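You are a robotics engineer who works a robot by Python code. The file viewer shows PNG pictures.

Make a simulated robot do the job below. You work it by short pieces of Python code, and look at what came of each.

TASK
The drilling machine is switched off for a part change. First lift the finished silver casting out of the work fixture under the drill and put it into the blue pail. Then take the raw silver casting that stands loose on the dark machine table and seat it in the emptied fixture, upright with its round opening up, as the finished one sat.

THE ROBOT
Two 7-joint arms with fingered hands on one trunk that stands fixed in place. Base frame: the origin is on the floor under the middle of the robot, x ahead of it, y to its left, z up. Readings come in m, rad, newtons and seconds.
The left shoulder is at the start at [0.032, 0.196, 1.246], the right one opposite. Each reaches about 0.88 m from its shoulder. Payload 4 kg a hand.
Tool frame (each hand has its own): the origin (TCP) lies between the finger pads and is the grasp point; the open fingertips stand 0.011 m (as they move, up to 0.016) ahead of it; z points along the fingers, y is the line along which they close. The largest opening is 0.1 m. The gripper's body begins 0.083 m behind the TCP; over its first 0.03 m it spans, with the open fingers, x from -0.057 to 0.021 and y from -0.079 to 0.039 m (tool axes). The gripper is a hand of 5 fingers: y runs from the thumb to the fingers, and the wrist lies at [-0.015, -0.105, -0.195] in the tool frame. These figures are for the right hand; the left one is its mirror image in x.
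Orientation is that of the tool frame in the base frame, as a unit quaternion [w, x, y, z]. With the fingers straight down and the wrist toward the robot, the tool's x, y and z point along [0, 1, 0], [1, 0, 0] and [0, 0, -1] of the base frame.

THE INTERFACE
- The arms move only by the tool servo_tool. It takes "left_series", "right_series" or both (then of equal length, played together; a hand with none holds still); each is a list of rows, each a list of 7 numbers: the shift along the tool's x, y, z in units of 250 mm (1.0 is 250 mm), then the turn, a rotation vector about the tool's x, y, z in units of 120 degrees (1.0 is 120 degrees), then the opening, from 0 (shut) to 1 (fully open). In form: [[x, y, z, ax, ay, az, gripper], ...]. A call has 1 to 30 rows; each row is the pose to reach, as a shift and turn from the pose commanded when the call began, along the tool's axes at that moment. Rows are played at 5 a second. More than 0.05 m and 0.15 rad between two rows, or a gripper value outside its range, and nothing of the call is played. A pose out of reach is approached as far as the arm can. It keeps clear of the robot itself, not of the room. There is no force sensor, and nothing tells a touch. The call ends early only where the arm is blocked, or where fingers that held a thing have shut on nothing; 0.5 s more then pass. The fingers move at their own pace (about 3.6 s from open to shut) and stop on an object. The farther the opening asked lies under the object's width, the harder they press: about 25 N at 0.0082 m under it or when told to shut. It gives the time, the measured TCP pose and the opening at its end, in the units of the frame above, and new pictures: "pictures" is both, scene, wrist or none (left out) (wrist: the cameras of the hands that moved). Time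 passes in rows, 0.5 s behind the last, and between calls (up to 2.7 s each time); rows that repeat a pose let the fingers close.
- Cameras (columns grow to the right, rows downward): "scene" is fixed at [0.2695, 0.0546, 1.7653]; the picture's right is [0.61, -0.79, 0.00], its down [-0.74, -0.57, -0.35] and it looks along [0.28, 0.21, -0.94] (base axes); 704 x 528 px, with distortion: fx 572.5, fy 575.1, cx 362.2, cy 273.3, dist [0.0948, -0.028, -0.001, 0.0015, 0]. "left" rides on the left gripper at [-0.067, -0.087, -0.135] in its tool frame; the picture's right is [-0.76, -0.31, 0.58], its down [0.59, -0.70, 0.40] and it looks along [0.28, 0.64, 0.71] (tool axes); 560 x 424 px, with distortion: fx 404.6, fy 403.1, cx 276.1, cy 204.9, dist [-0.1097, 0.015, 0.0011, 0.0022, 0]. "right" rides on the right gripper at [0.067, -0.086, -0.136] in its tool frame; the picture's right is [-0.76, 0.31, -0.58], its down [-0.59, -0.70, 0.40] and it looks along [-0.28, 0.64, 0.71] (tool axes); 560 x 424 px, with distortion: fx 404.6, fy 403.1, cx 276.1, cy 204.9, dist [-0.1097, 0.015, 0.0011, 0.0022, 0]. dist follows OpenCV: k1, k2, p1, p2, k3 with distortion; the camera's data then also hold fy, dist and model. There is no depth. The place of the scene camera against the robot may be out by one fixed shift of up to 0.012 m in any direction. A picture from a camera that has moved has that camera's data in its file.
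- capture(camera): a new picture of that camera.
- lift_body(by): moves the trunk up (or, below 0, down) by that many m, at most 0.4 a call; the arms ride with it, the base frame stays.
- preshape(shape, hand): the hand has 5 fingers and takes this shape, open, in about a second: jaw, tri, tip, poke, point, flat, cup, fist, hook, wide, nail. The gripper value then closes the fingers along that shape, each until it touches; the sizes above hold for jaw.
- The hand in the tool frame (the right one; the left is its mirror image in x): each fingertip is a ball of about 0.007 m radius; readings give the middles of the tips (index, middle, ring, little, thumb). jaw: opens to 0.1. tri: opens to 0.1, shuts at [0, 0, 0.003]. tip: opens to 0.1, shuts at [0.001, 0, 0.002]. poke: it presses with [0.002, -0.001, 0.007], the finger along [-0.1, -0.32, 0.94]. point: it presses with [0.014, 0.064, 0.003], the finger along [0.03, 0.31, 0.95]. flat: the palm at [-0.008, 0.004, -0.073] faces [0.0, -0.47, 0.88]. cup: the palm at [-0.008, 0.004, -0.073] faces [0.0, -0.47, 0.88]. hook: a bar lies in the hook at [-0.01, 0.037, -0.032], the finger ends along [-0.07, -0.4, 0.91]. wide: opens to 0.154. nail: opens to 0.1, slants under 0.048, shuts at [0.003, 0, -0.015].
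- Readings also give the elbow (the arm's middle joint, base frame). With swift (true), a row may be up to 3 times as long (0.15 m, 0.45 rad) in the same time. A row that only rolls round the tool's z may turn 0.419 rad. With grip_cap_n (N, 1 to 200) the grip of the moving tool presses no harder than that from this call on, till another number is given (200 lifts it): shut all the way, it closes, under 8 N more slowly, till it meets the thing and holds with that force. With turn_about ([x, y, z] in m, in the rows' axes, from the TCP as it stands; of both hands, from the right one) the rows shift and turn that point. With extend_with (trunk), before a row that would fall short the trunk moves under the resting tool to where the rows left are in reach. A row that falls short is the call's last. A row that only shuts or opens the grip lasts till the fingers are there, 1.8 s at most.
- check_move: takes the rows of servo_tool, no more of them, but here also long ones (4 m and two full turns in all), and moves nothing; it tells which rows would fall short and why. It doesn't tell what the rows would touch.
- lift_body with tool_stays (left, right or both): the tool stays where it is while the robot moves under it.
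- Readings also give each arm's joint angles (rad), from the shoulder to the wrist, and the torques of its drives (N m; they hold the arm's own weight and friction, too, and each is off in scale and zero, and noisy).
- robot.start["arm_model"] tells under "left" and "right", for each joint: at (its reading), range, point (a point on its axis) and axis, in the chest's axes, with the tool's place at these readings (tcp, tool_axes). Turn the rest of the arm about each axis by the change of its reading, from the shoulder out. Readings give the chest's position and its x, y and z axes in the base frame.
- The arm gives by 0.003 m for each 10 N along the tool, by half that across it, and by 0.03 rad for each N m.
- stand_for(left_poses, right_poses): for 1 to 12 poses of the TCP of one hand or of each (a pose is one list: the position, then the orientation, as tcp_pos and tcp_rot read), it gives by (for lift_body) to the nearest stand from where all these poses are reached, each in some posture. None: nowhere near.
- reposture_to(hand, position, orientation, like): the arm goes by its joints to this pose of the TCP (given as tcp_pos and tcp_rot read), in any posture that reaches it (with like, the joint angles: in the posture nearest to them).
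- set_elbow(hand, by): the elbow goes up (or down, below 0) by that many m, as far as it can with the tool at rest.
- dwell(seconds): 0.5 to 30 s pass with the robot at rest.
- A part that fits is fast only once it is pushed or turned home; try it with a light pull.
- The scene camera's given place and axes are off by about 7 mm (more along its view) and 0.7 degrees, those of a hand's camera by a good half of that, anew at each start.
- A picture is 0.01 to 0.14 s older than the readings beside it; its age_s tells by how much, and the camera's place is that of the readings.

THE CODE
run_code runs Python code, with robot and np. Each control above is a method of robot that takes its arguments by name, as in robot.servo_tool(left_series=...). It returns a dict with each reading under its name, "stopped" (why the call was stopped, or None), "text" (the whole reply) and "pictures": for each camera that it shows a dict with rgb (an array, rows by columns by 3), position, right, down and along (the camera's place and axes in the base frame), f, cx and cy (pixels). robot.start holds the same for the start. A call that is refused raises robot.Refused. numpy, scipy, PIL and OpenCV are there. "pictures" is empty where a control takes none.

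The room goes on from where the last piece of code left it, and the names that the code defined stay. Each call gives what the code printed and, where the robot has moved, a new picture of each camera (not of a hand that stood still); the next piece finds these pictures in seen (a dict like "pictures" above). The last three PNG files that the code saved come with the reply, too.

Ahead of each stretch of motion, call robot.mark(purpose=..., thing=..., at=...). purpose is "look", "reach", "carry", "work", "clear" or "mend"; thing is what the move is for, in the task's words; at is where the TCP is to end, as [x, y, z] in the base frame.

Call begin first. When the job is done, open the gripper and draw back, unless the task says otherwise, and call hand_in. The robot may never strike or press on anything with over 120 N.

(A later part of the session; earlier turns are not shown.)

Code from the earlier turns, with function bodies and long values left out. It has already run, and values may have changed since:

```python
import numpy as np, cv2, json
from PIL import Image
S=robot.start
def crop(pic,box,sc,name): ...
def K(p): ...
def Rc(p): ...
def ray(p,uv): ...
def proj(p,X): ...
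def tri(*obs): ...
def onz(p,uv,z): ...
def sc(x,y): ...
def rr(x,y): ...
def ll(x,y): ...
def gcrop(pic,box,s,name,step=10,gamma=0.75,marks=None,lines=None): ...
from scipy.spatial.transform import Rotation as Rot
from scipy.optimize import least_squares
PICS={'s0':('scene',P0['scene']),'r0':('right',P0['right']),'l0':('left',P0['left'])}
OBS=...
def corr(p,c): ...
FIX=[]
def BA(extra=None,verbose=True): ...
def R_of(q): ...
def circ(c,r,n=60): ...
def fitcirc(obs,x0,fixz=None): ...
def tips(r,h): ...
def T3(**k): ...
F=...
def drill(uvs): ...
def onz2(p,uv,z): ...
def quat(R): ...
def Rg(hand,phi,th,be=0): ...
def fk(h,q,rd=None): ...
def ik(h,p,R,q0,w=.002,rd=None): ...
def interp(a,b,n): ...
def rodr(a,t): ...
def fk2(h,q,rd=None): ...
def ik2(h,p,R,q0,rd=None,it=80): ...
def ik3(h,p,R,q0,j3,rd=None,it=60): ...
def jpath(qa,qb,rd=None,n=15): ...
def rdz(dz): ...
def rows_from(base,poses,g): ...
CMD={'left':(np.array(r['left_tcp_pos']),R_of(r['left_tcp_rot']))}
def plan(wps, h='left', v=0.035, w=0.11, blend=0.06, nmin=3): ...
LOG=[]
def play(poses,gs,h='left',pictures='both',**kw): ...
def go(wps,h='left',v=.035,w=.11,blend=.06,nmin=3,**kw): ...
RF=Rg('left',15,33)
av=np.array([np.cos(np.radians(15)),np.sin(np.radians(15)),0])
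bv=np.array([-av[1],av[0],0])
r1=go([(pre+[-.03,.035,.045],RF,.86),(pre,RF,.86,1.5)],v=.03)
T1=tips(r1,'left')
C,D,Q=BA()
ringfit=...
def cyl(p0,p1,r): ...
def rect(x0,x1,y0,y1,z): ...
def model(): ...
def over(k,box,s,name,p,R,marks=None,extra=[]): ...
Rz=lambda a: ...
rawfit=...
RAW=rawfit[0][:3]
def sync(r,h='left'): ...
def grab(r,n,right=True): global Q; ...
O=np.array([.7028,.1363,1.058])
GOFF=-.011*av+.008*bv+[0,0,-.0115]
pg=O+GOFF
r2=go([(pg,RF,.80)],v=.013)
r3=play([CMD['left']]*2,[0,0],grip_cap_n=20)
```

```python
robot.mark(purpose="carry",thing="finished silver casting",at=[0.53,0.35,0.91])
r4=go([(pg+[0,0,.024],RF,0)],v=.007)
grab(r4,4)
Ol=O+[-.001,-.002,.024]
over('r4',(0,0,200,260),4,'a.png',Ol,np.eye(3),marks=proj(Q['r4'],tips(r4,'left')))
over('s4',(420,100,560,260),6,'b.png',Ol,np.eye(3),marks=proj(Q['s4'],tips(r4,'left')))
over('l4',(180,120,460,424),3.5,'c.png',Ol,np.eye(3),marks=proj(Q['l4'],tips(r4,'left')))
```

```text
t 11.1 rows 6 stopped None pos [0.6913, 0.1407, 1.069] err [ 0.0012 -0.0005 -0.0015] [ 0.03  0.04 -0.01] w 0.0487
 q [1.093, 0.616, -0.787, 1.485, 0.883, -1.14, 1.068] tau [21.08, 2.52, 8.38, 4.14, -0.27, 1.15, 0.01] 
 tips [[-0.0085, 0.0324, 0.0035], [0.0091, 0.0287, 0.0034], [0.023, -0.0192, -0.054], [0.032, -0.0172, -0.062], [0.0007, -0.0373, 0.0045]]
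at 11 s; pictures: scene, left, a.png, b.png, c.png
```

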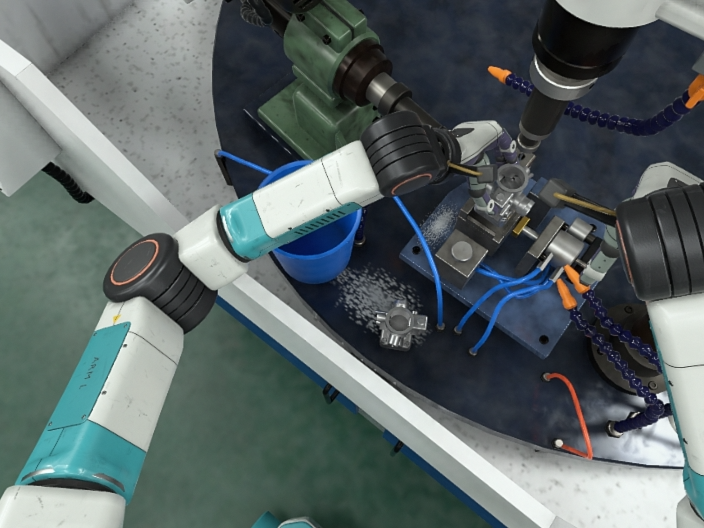

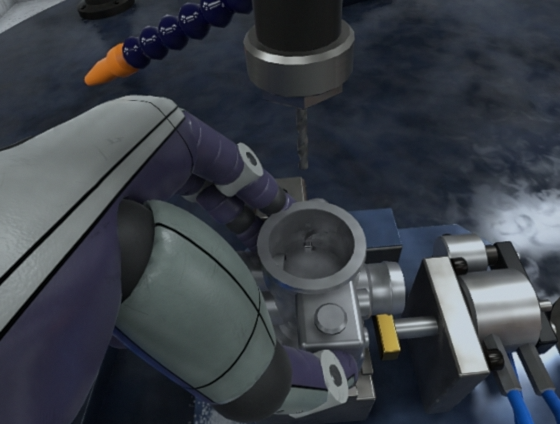

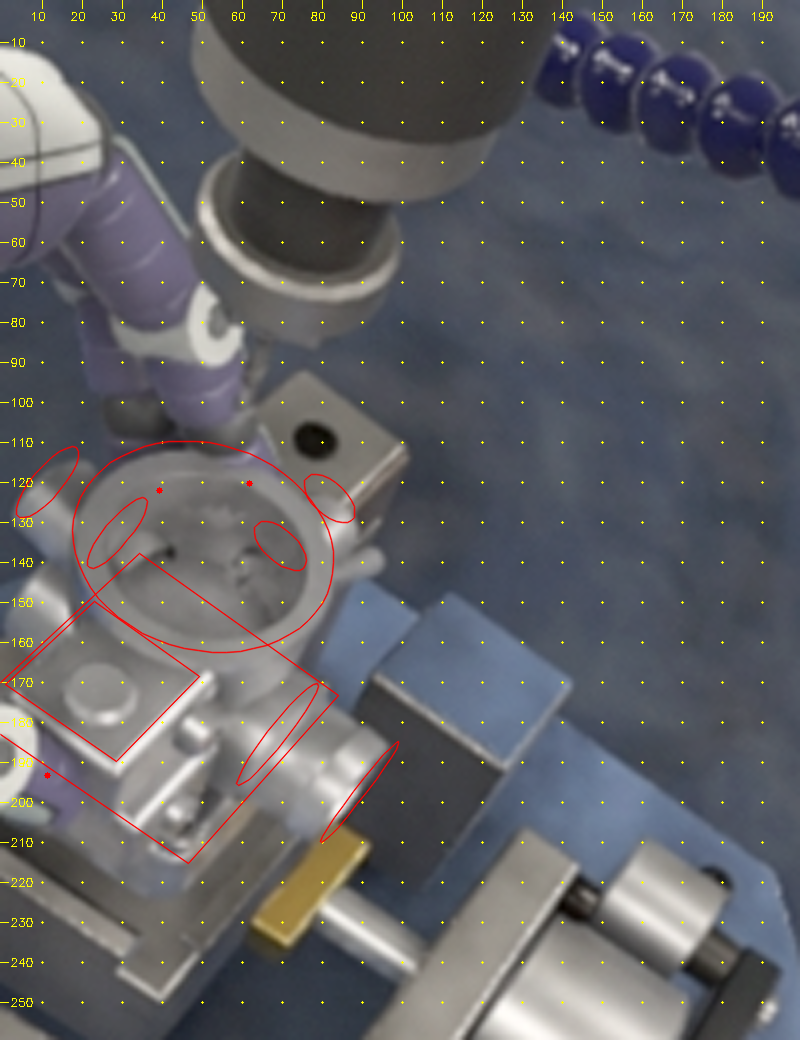

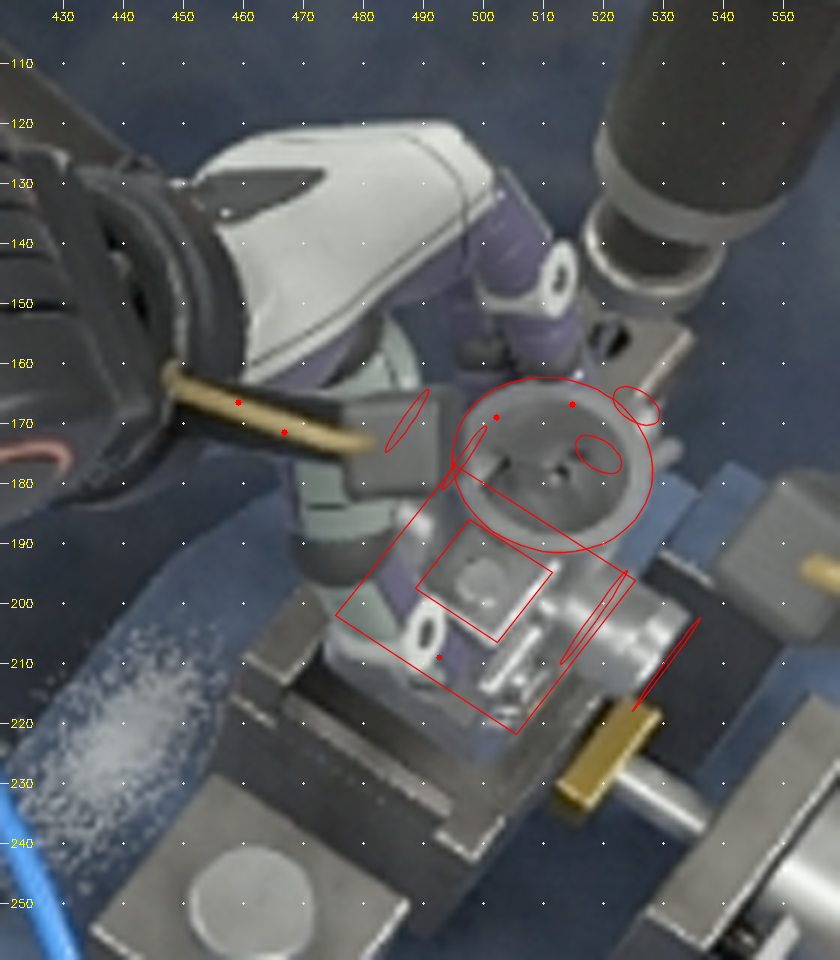

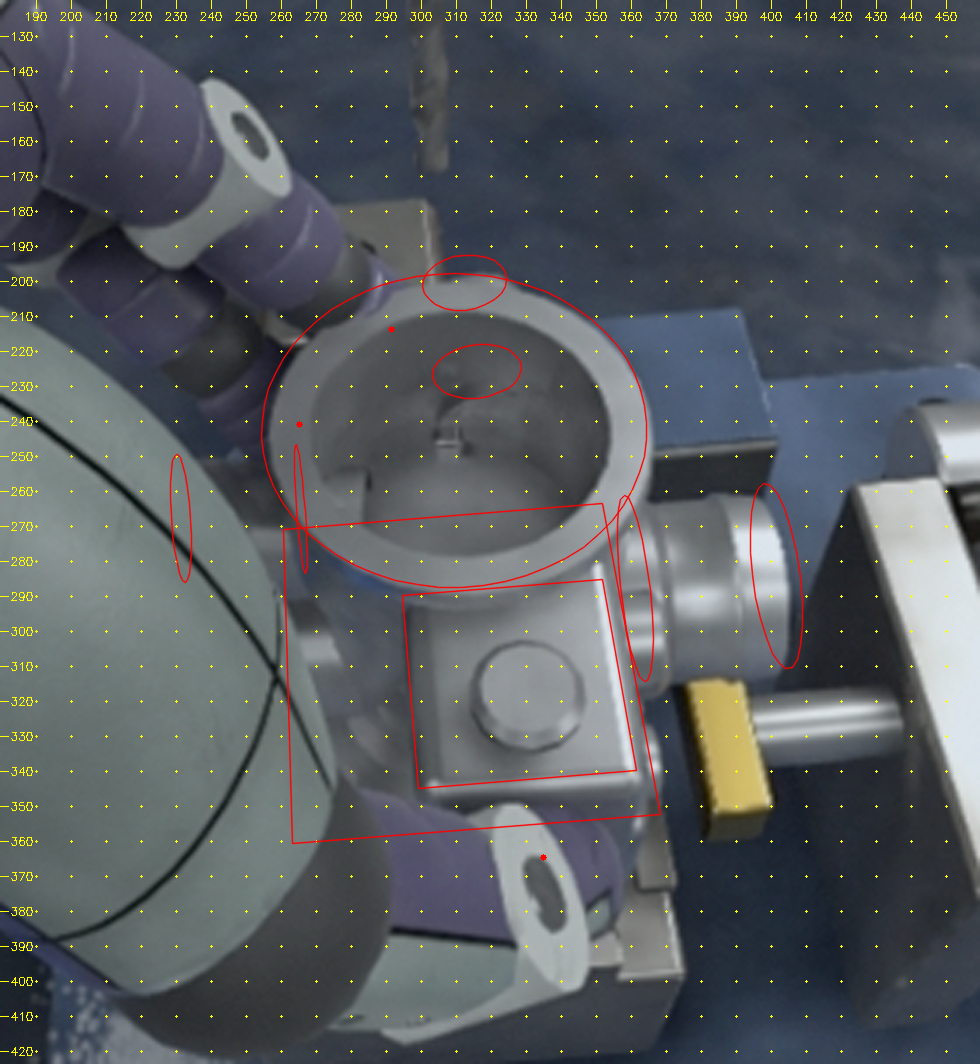

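```python
def tool(r,X): return (np.array(X)-r['left_tcp_pos'])@R_of(r['left_tcp_rot'])
print('PIP',tool(r4,T3(l4=(250,160),r4=(53,81),s4=(513,146))[0]),'thumb IP',tool(r4,T3(l4=(336,375),s4=(490.5,205),r4=(-1,185))[0]),'MCP',tool(r4,T3(l4=(180,108),r4=(25,42),s4=(502,133))[0]))
po=fitcirc([(Q['s0'],[(251,210),(310,159.6),(362,208),(305,259.5),(270,174),(340,168)]),(Q['l0'],[(307,297),(381,221.6),(443.2,290),(372,365.3),(336,238.5)])],[.55,.3,1,.08])
pi_=fitcirc([(Q['s0'],[(256,210),(310,164.5),(356.5,208),(305,254.5)]),(Q['l0'],[(313,297),(381,227.6),(437.5,290),(372,358.3)])],[.55,.3,1,.08])
pb=fitcirc([(Q['s0'],[(314,283.5),(290,275),(340,274),(348,263)]),(Q['l0'],[(461,317),(420,361.5),(450,346),(440,355)])],[.55,.3,.84,.06])
pf=fitcirc([(Q['s0'],[(317,217),(290,227),(280,243),(340,225)]),(Q['l0'],[(374,318),(390,284),(417,274),(385,345)])],[.55,.3,.84,.06])
print(po,pi_,pb,pf,sep='\n')
PC=np.array([.5302,.3635])
def seg(a,b,ra,rb,n=4): return [np.r_[np.array(a)*(1-t)+np.array(b)*t,ra*(1-t)+rb*t] for t in np.linspace(0,1,n)]
def handpts(o=.044):
    H=[]
    for x in (-.01,.009): H+=seg([x,o,.002],[x,o+.004,-.035],.007,.011)+seg([x,o+.004,-.035],[x,.028,-.078],.011,.013)
    for x in (.028,.046): H+=seg([x,.023,-.08],[x,.02,-.035],.012,.011)+seg([x,.02,-.035],[x-.005,-.016,-.04],.011,.008)
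    for x in (-.009,.017,.043): H+=seg([x,.022,-.085],[x,-.05,-.125],.015,.015,5)
    H+=seg([0,-o,.002],[0,-o-.009,-.018],.008,.011)+seg([0,-o-.009,-.018],[0,-.05,-.06],.011,.016)+seg([0,-.05,-.06],[0,-.05,-.11],.016,.02)
    for t in np.linspace(0,6.28,12): H.append(np.r_[np.array([.015,-.068,-.146])+.035*(np.cos(t)*np.array([1,0,0])+np.sin(t)*np.array([0,.8,-.6])),.01])
    H.append([-.07,-.092,-.142,.025]);H.append([.015,-.105,-.195,.06])
    return np.array(H)
CP=np.array([[x,y,z] for x in(-.024,.024) for y in(-.024,.024) for z in(-.09,-.064)]+[[-.043,y,z] for y in(-.016,.008) for z in (-.005,-.045)]+[[x,-.046,z] for x in(-.01,.01) for z in(-.035,-.055)]+[[.005,.037,-.03],[.042,-.017,-.027],[.037,-.005,-.02],[.037,0,-.045]])
Cin=(O+[-.001,-.002,0]-pg)@RF;CT=CP@RF+Cin
def pailclr(p,R,o=.044):
    A=np.r_[handpts(o),np.c_[CT,np.zeros(len(CT))]];X=A[:,:3]@R.T+p;rho=np.hypot(*(X[:,:2]-PC).T)
    rin=np.interp(X[:,2],[.822,.98],[.061,.077]);d=np.where(X[:,2]<.98,rin-rho,np.hypot(X[:,2]-.978,rho-.081)-.004);return d-A[:,3]
from scipy.optimize import minimize
for th in (0,10,15,20,25,33):
  for be in (0,-8):
    R=Rg('left',15,th,be);z=.824-(CT@R.T)[:,2].min()
    o=minimize(lambda v:-pailclr(np.r_[v,z],R).min(),PC+[0,-.01],method='Nelder-Mead',options=dict(xatol=1e-4,fatol=1e-5));print(th,be,(o.x-PC).round(4),round(z,4),round(-o.fun,4))
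```

```text
PIP [-0.01572291  0.03686421 -0.0336868 ] thumb IP [-0.00970242 -0.04815275 -0.02133039] MCP [-0.02178057  0.0212538  -0.07885438]
(array([0.5305, 0.3643, 0.9779, 0.085 ]), np.float64(0.0014))
(array([0.5265, 0.3615, 0.9861, 0.0761]), np.float64(0.0008))
(array([0.5293, 0.363 , 0.8221, 0.0665]), np.float64(0.001))
(array([0.5338, 0.3671, 0.8037, 0.0649]), np.float64(0.0016))
0 0 [ 0.0046 -0.0104] 0.9111 0.0084
0 -8 [-0.0004 -0.0068] 0.914 0.0093
10 0 [ 0.0028 -0.0071] 0.9115 0.0085
10 -8 [ 0.0014 -0.0124] 0.9144 0.0091
15 0 [ 0.0018 -0.0114] 0.9107 0.0062
15 -8 [-0.0015 -0.0145] 0.9136 0.0057
20 0 [-0.0006 -0.0141] 0.9093 0.0027
20 -8 [-0.0048 -0.0161] 0.9121 0.0019
25 0 [ 0.0079 -0.0153] 0.9072 -0.004
25 -8 [-0.0029 -0.0175] 0.91 -0.0025
33 0 [ 0.0183 -0.0184] 0.9025 -0.017
33 -8 [-0.0028 -0.0221] 0.9072 -0.0125
at 11 s; pictures: none, as the robot has not moved
```

```python
RP=Rg('left',15,12,-4);pp=np.r_[PC+[.002,-.010],.912];print(pailclr(pp,RP).min(),(CT@RP.T+pp)[:,2].min())
r5=go([(pg+[-.03,0,.030],RF,0,2),(pg+[-.095,.012,.056],RF,0,1.2),(np.r_[pp[:2]+[.008,-.03],1.105],RP,0),(np.r_[pp[:2],1.085],RP,0,1.5)],v=.03,blend=.05)
grab(r5,5)
ex=[circ([*PC,.978],.085),circ([*PC,.98],.077),circ([*PC,.822],.062)]
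gcrop(Q['l5'],(0,0,560,424),2.2,'a.png',step=50,lines=[proj(Q['l5'],L) for L in ex])
gcrop(Q['s5'],(445,150,555,260),9,'b.png',gamma=.55)
gcrop(Q['r5'],(0,120,120,280),7,'c.png',gamma=.55)
```

```text
0.006653219831929815 0.8230785938845987
t 14.6 rows 15 stopped None pos [0.5313, 0.3546, 1.0816] err [-0.0009  0.0011 -0.0034] [-0.03  0.11 -0.14] w 0.0481
 q [0.939, 1.213, -0.654, 1.869, 1.154, -1.356, 0.85] tau [14.22, 8.64, 9.21, 1.93, -0.53, 0.82, 0.07] 
 tips [[-0.0094, 0.0328, 0.0044], [0.0081, 0.0282, 0.0037], [0.0222, -0.0184, -0.0546], [0.0308, -0.0169, -0.0639], [0.0007, -0.0373, 0.0045]]
at 15 s; pictures: scene, left, a.png, b.png, c.png
```

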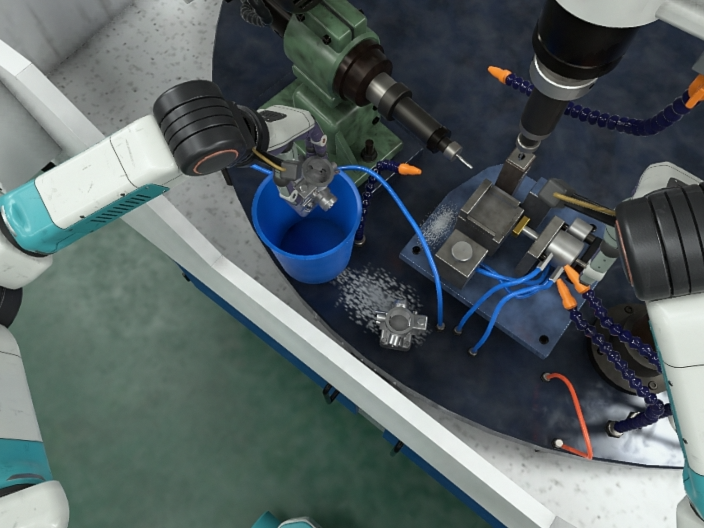

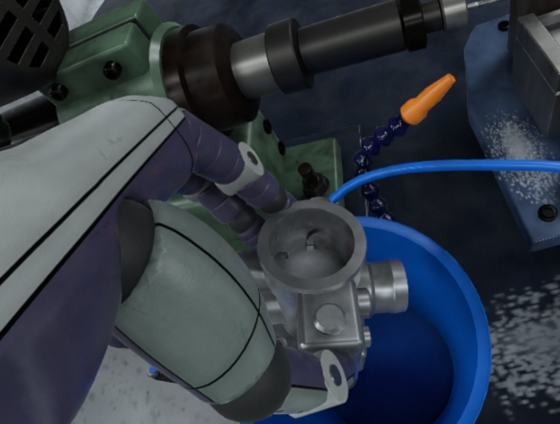

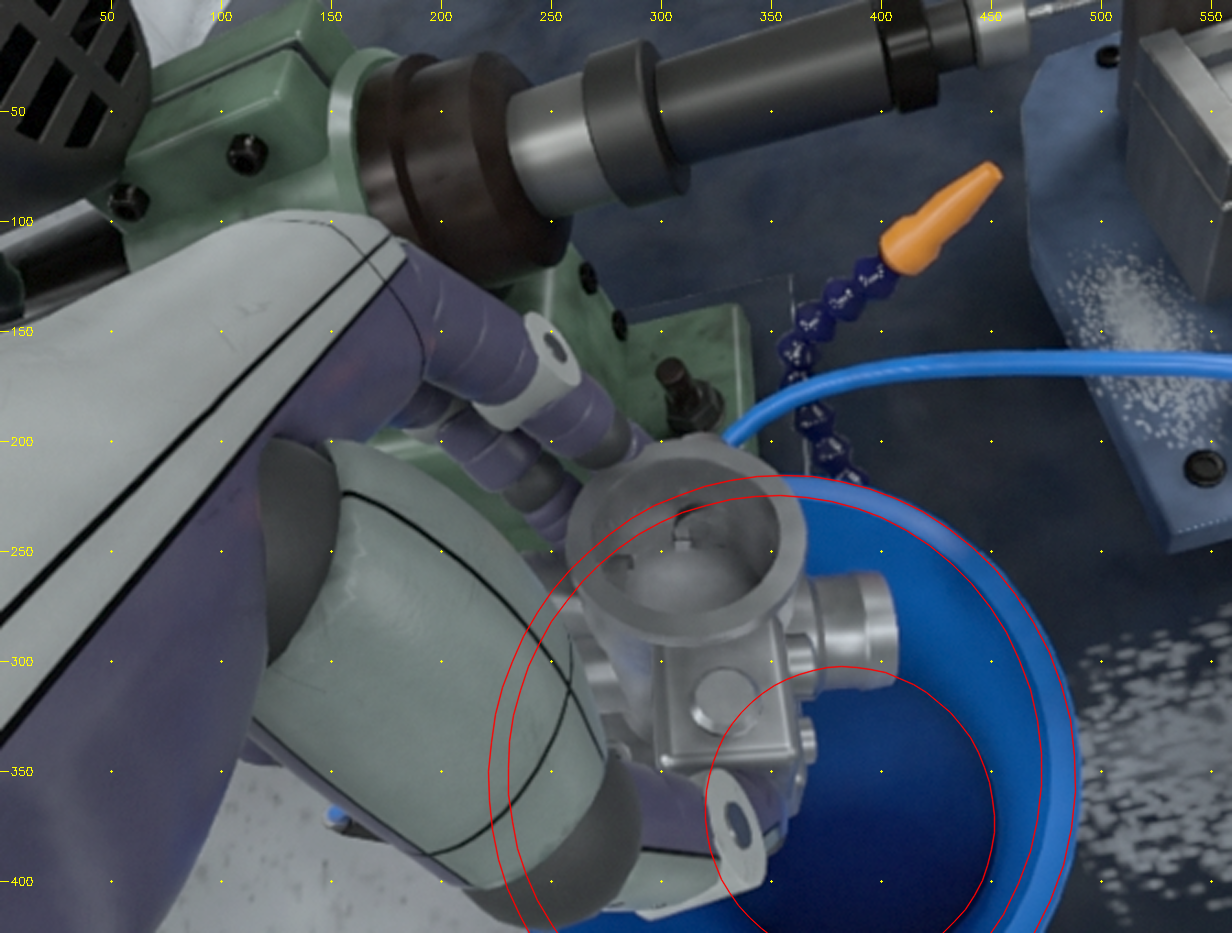

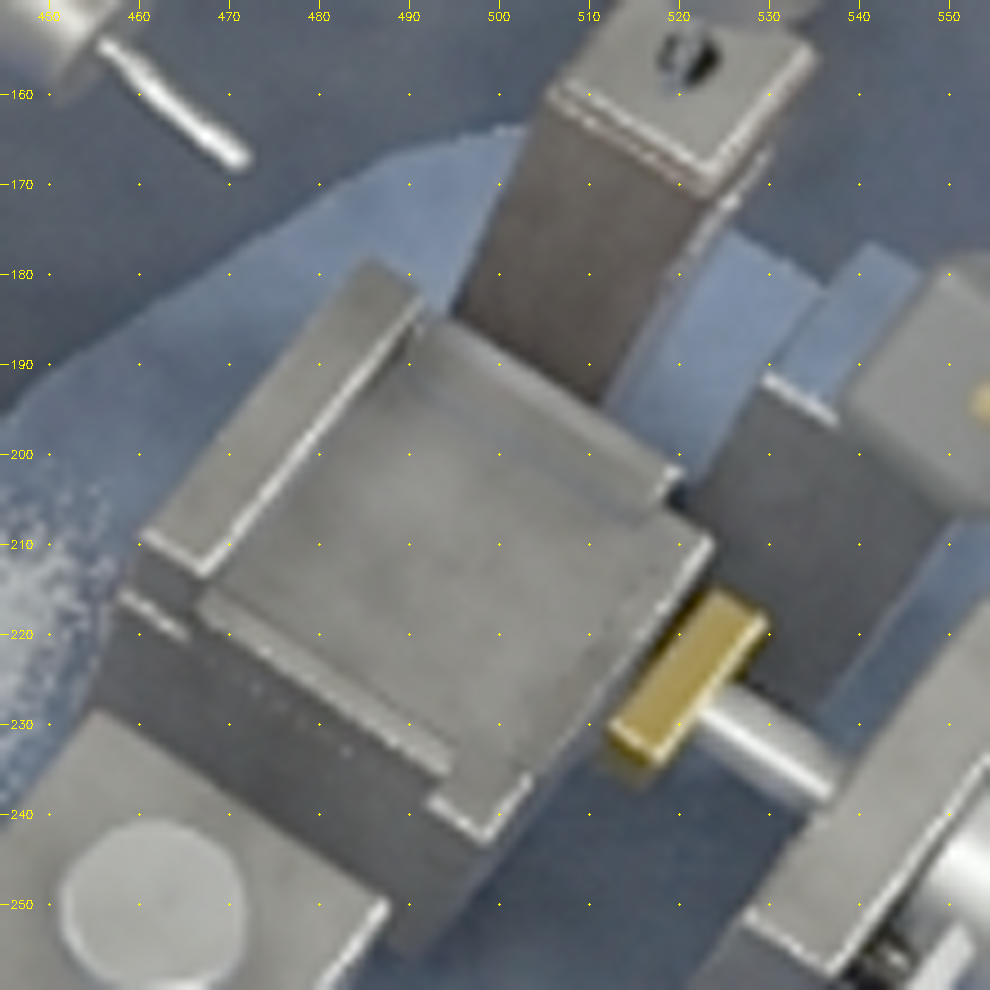

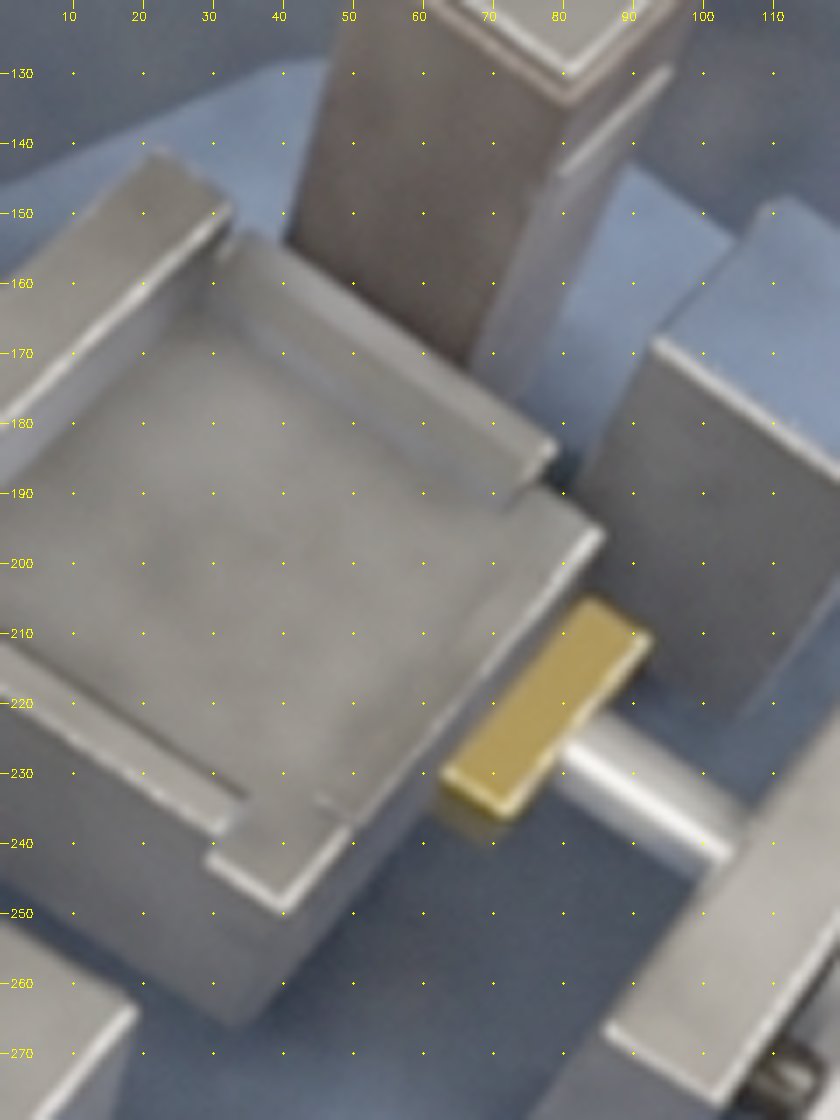

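```python
r6=go([(pp+[0,0,.03],RP,0),(pp+[0,0,.002],RP,0,2.5)],v=.025,blend=.03)
grab(r6,6)
gcrop(Q['l6'],(0,0,560,424),2,'a.png',step=50,lines=[proj(Q['l6'],L) for L in ex[2:]])
gcrop(Q['s6'],(220,140,400,300),5,'b.png',lines=[proj(Q['s6'],L) for L in ex[:1]])
for r_ in [S]+LOG: print((fk2('left',r_['left_joint angles'],r_)[0]-r_['left_tcp_pos']).round(4),r_['right_tcp_pos'],r_['chest position'])
```

```text
t 17.7 rows 11 stopped stopped in row 11 (left hand): the held thing left the tool; the commanded pose is now the measured one pos [0.534, 0.3523, 0.9144] err [ 0.0018 -0.0012  0.0004] [ 0.36 -0.3   0.06] w 0.0132
 q [0.658, 1.18, -0.787, 1.799, 0.915, -0.984, 0.932] tau [11.23, 9.9, 7.63, 2.51, -0.3, 0.42, -0.02] 
 tips [[-0.0084, 0.0062, 0.0004], [0.009, 0.0034, -0.0003], [0.0222, -0.0184, -0.0546], [0.0318, -0.0171, -0.0615], [-0.0012, -0.004, -0.0029]]
t: 17.7
left_tcp_pos: [0.534, 0.3523, 0.9144]
left_tcp_rot: [0.062, 0.602, 0.791, -0.087]
left_width: 0.0132
left_shape: tri
left_fingertips: [[-0.0084, 0.0062, 0.0004], [0.009, 0.0034, -0.0003], [0.0222, -0.0184, -0.0546], [0.0318, -0.0171, -0.0615], [-0.0012, -0.004, -0.0029]]
left_joint angles: [0.658, 1.18, -0.787, 1.799, 0.915, -0.984, 0.932]
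left_joint torques: [11.23, 9.9, 7.63, 2.51, -0.3, 0.42, -0.02]
left_elbow: [0.1351, 0.5053, 1.1338]
right_tcp_pos: [0.6247, -0.005, 1.2165]
right_tcp_rot: [0.0, 0.706, 0.708, -0.001]
right_width: 0.1
right_shape: jaw
right_fingertips: [[0.0059, 0.055, -0.0005], [-0.0113, 0.0579, 0.0034], [-0.0279, 0.0566, 0.0008], [-0.043, 0.0523, -0.0206], [0.0003, -0.0583, 0.0035]]
right_joint angles: [1.52, 0.197, -0.902, 1.401, 0.754, -1.813, 0.843]
right_joint torques: [21.31, 0.04, 6.7, 1.75, -0.61, 0.73, 0.09]
right_elbow: [0.3719, -0.2411, 1.2323]
left joints allow a turn about the tool's z of: [2.618, -2.618]
trunk travel left (down, up): [-0.443, 0.304]
chest position: [0.0123, 0.0001, 1.2446]
chest axes: [[0.9992, -0.0001, -0.0395], [0.0001, 1.0, 0.0], [0.0395, 0.0, 0.9992]]
stopped in row 11 (left hand): the held thing left the tool; the commanded pose is now the measured one
[-0.0004 -0.0009 -0.0003] [0.6251, -0.0047, 1.2171] [0.0123, -0.0002, 1.2455]
[-0.0007 -0.0016 -0.0008] [0.6227, -0.0065, 1.2159] [0.0118, -0.0004, 1.2457]
[ 0.0005 -0.0006  0.0002] [0.6244, -0.0045, 1.2165] [0.0121, -0.0003, 1.2456]
[-0.0003 -0.0002  0.    ] [0.6243, -0.0047, 1.2168] [0.0121, -0.0002, 1.2457]
[-0.0005  0.0007  0.0001] [0.6249, -0.0049, 1.2166] [0.0125, -0.0001, 1.2452]
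[0.0011 0.0008 0.0012] [0.6249, -0.0047, 1.2166] [0.012, 0.0008, 1.247]
[-0.0011  0.001  -0.0005] [0.6247, -0.005, 1.2165] [0.0123, 0.0001, 1.2446]
at 18 s; pictures: scene, left, a.png, b.png
```

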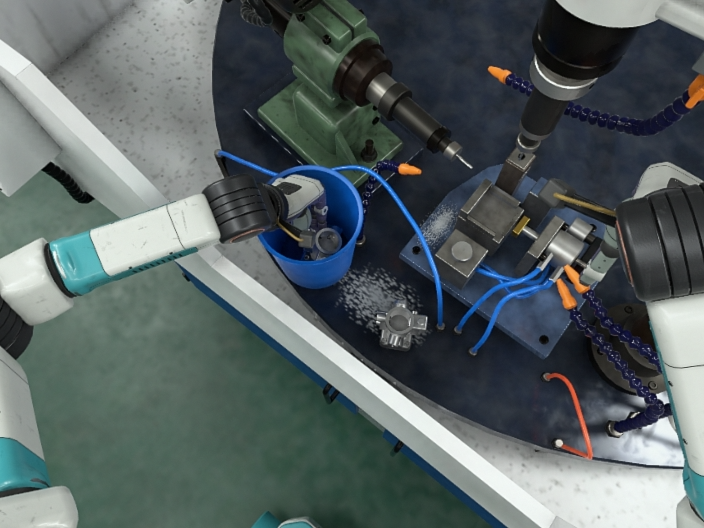

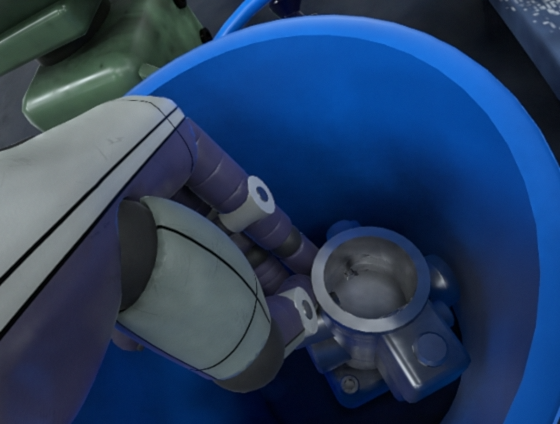

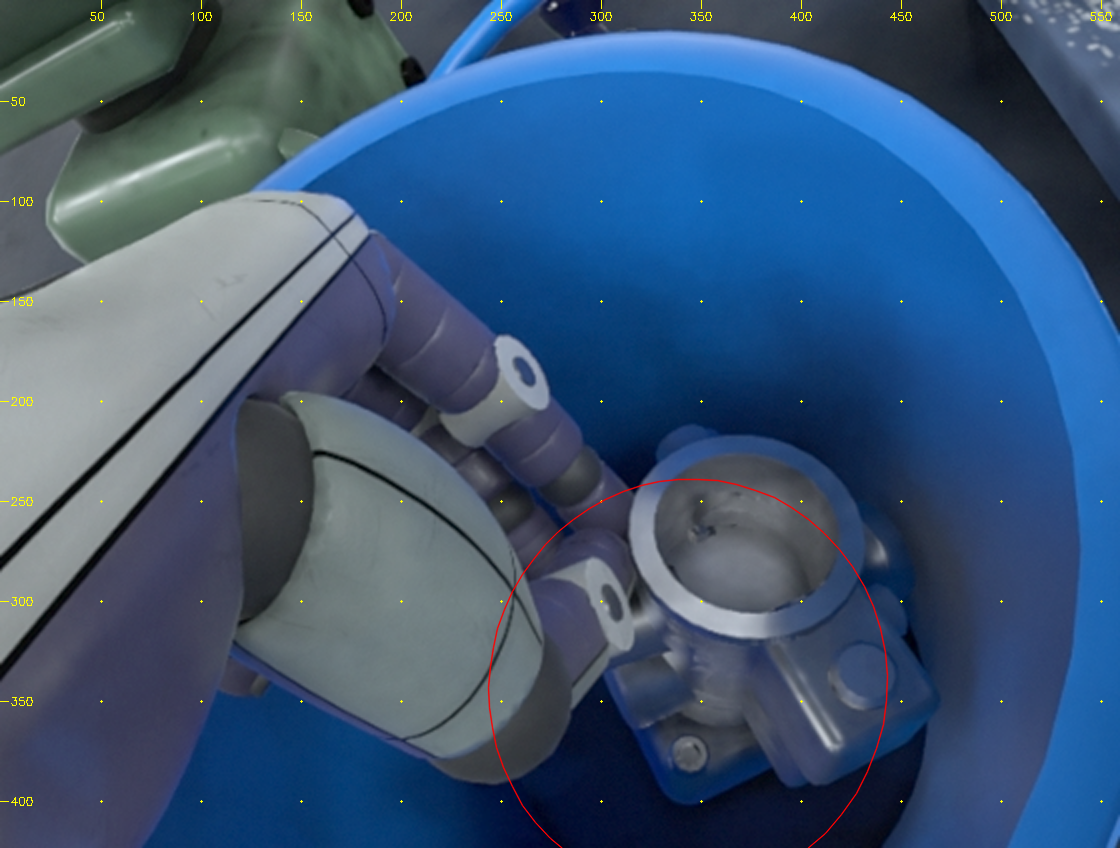

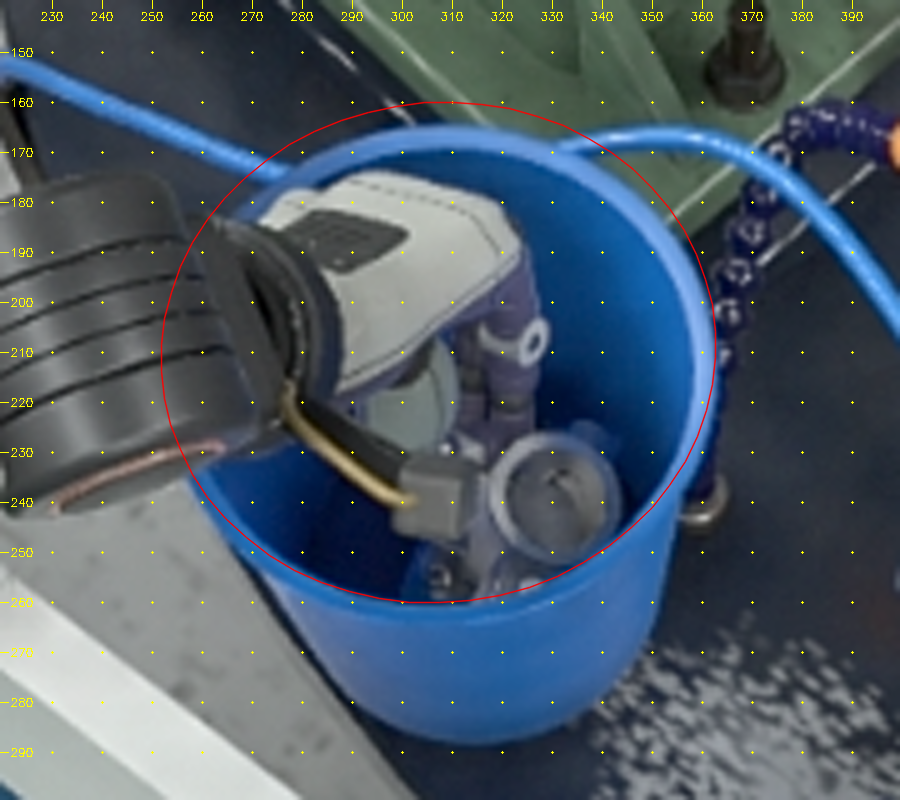

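```python
MP={'ring':[0,0,0],'boss':[-.0328,-.004,-.001],'blkTR':[-.0412,-.0142,-.0053],'blkTL':[-.0408,.0068,-.0053],'flscrewL':[-.019,.0195,-.0633]}
def fitpose(obs,rings,p0,R0,upright=None):
    def res(v):
        R=Rot.from_rotvec(v[3:]).as_matrix()@R0;p=v[:3];r=[]
        for k,n,uv in obs: r+=list(proj(Q[k],R@np.array(MP[n])+p)[0]-uv)
        for k,uvs,rad in rings:
            c=proj(Q[k],circ([0,0,0],rad,200)@R.T+p).astype(np.float64)
            for uv in uvs:
                i=np.argmin(np.linalg.norm(c[:-1]-uv,axis=1));t=c[(i+1)%199]-c[(i-1)%199];t/=np.linalg.norm(t);d=np.array(uv)-c[i];r.append(t[0]*d[1]-t[1]*d[0])
        if upright: r+=list(R[:2,2]/upright)
        return r
    o=least_squares(res,np.r_[p0,0,0,0],x_scale=[.001]*3+[.02]*3,diff_step=None);R=Rot.from_rotvec(o.x[3:]).as_matrix()@R0
    print('pose',o.x[:3].round(4),'xyz deg',Rot.from_matrix(R).as_euler('zyx',degrees=True)[::-1].round(1),'rms',np.sqrt(np.mean(o.fun**2)).round(2));return o.x[:3],R
p6,R6=fitpose([('l6','boss',(430.5,349.5-12)),('l6','blkTL',(417,372)),('l6','flscrewL',(344,376))],[('l6',[(314,262),(370,216.5),(432,272),(378,319)],.0223),('s6',[(317.5,238),(330,226),(343.7,240),(331,252)],.0223)],np.array([.53,.32,.92]),Rz(25))
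print('lowest',(CP@R6.T+p6)[:,2].min(),'tips in casting frame',((tips(r6,'left')-p6)@R6).round(4))
print(fitcirc([(Q['s6'],[(310,164.5),(363,212),(310,264.3),(270,247),(280,173.5)]),(Q['l6'],[(335,15),(130,94),(500,84),(559,168)])],[.55,.3,1,.08]))
over('l6',(200,150,520,424),3.5,'a.png',p6,R6)
# drift in hand between r3, r4, r5
im=np.concatenate([PICS[k][1]['rgb'][180:410,240:420] for k in('l3','l4','l5')],1);Image.fromarray(cv2.resize(im,None,fx=3,fy=3,interpolation=cv2.INTER_CUBIC)).save('b.png')
```

```text
pose [0.5297 0.3208 0.9174] xyz deg [18.7  6.1 18.5] rms 1.05
lowest 0.8244669877292136 tips in casting frame [[ 0.0202  0.0176 -0.0087]
 [ 0.0185  0.0331 -0.017 ]
 [ 0.0021  0.0743  0.0234]
 [ 0.0046  0.086   0.0242]
 [ 0.0107  0.0264 -0.0092]]
(array([0.5257, 0.354 , 0.9815, 0.0827]), np.float64(0.0019))
at 18 s; pictures: a.png, b.png
```

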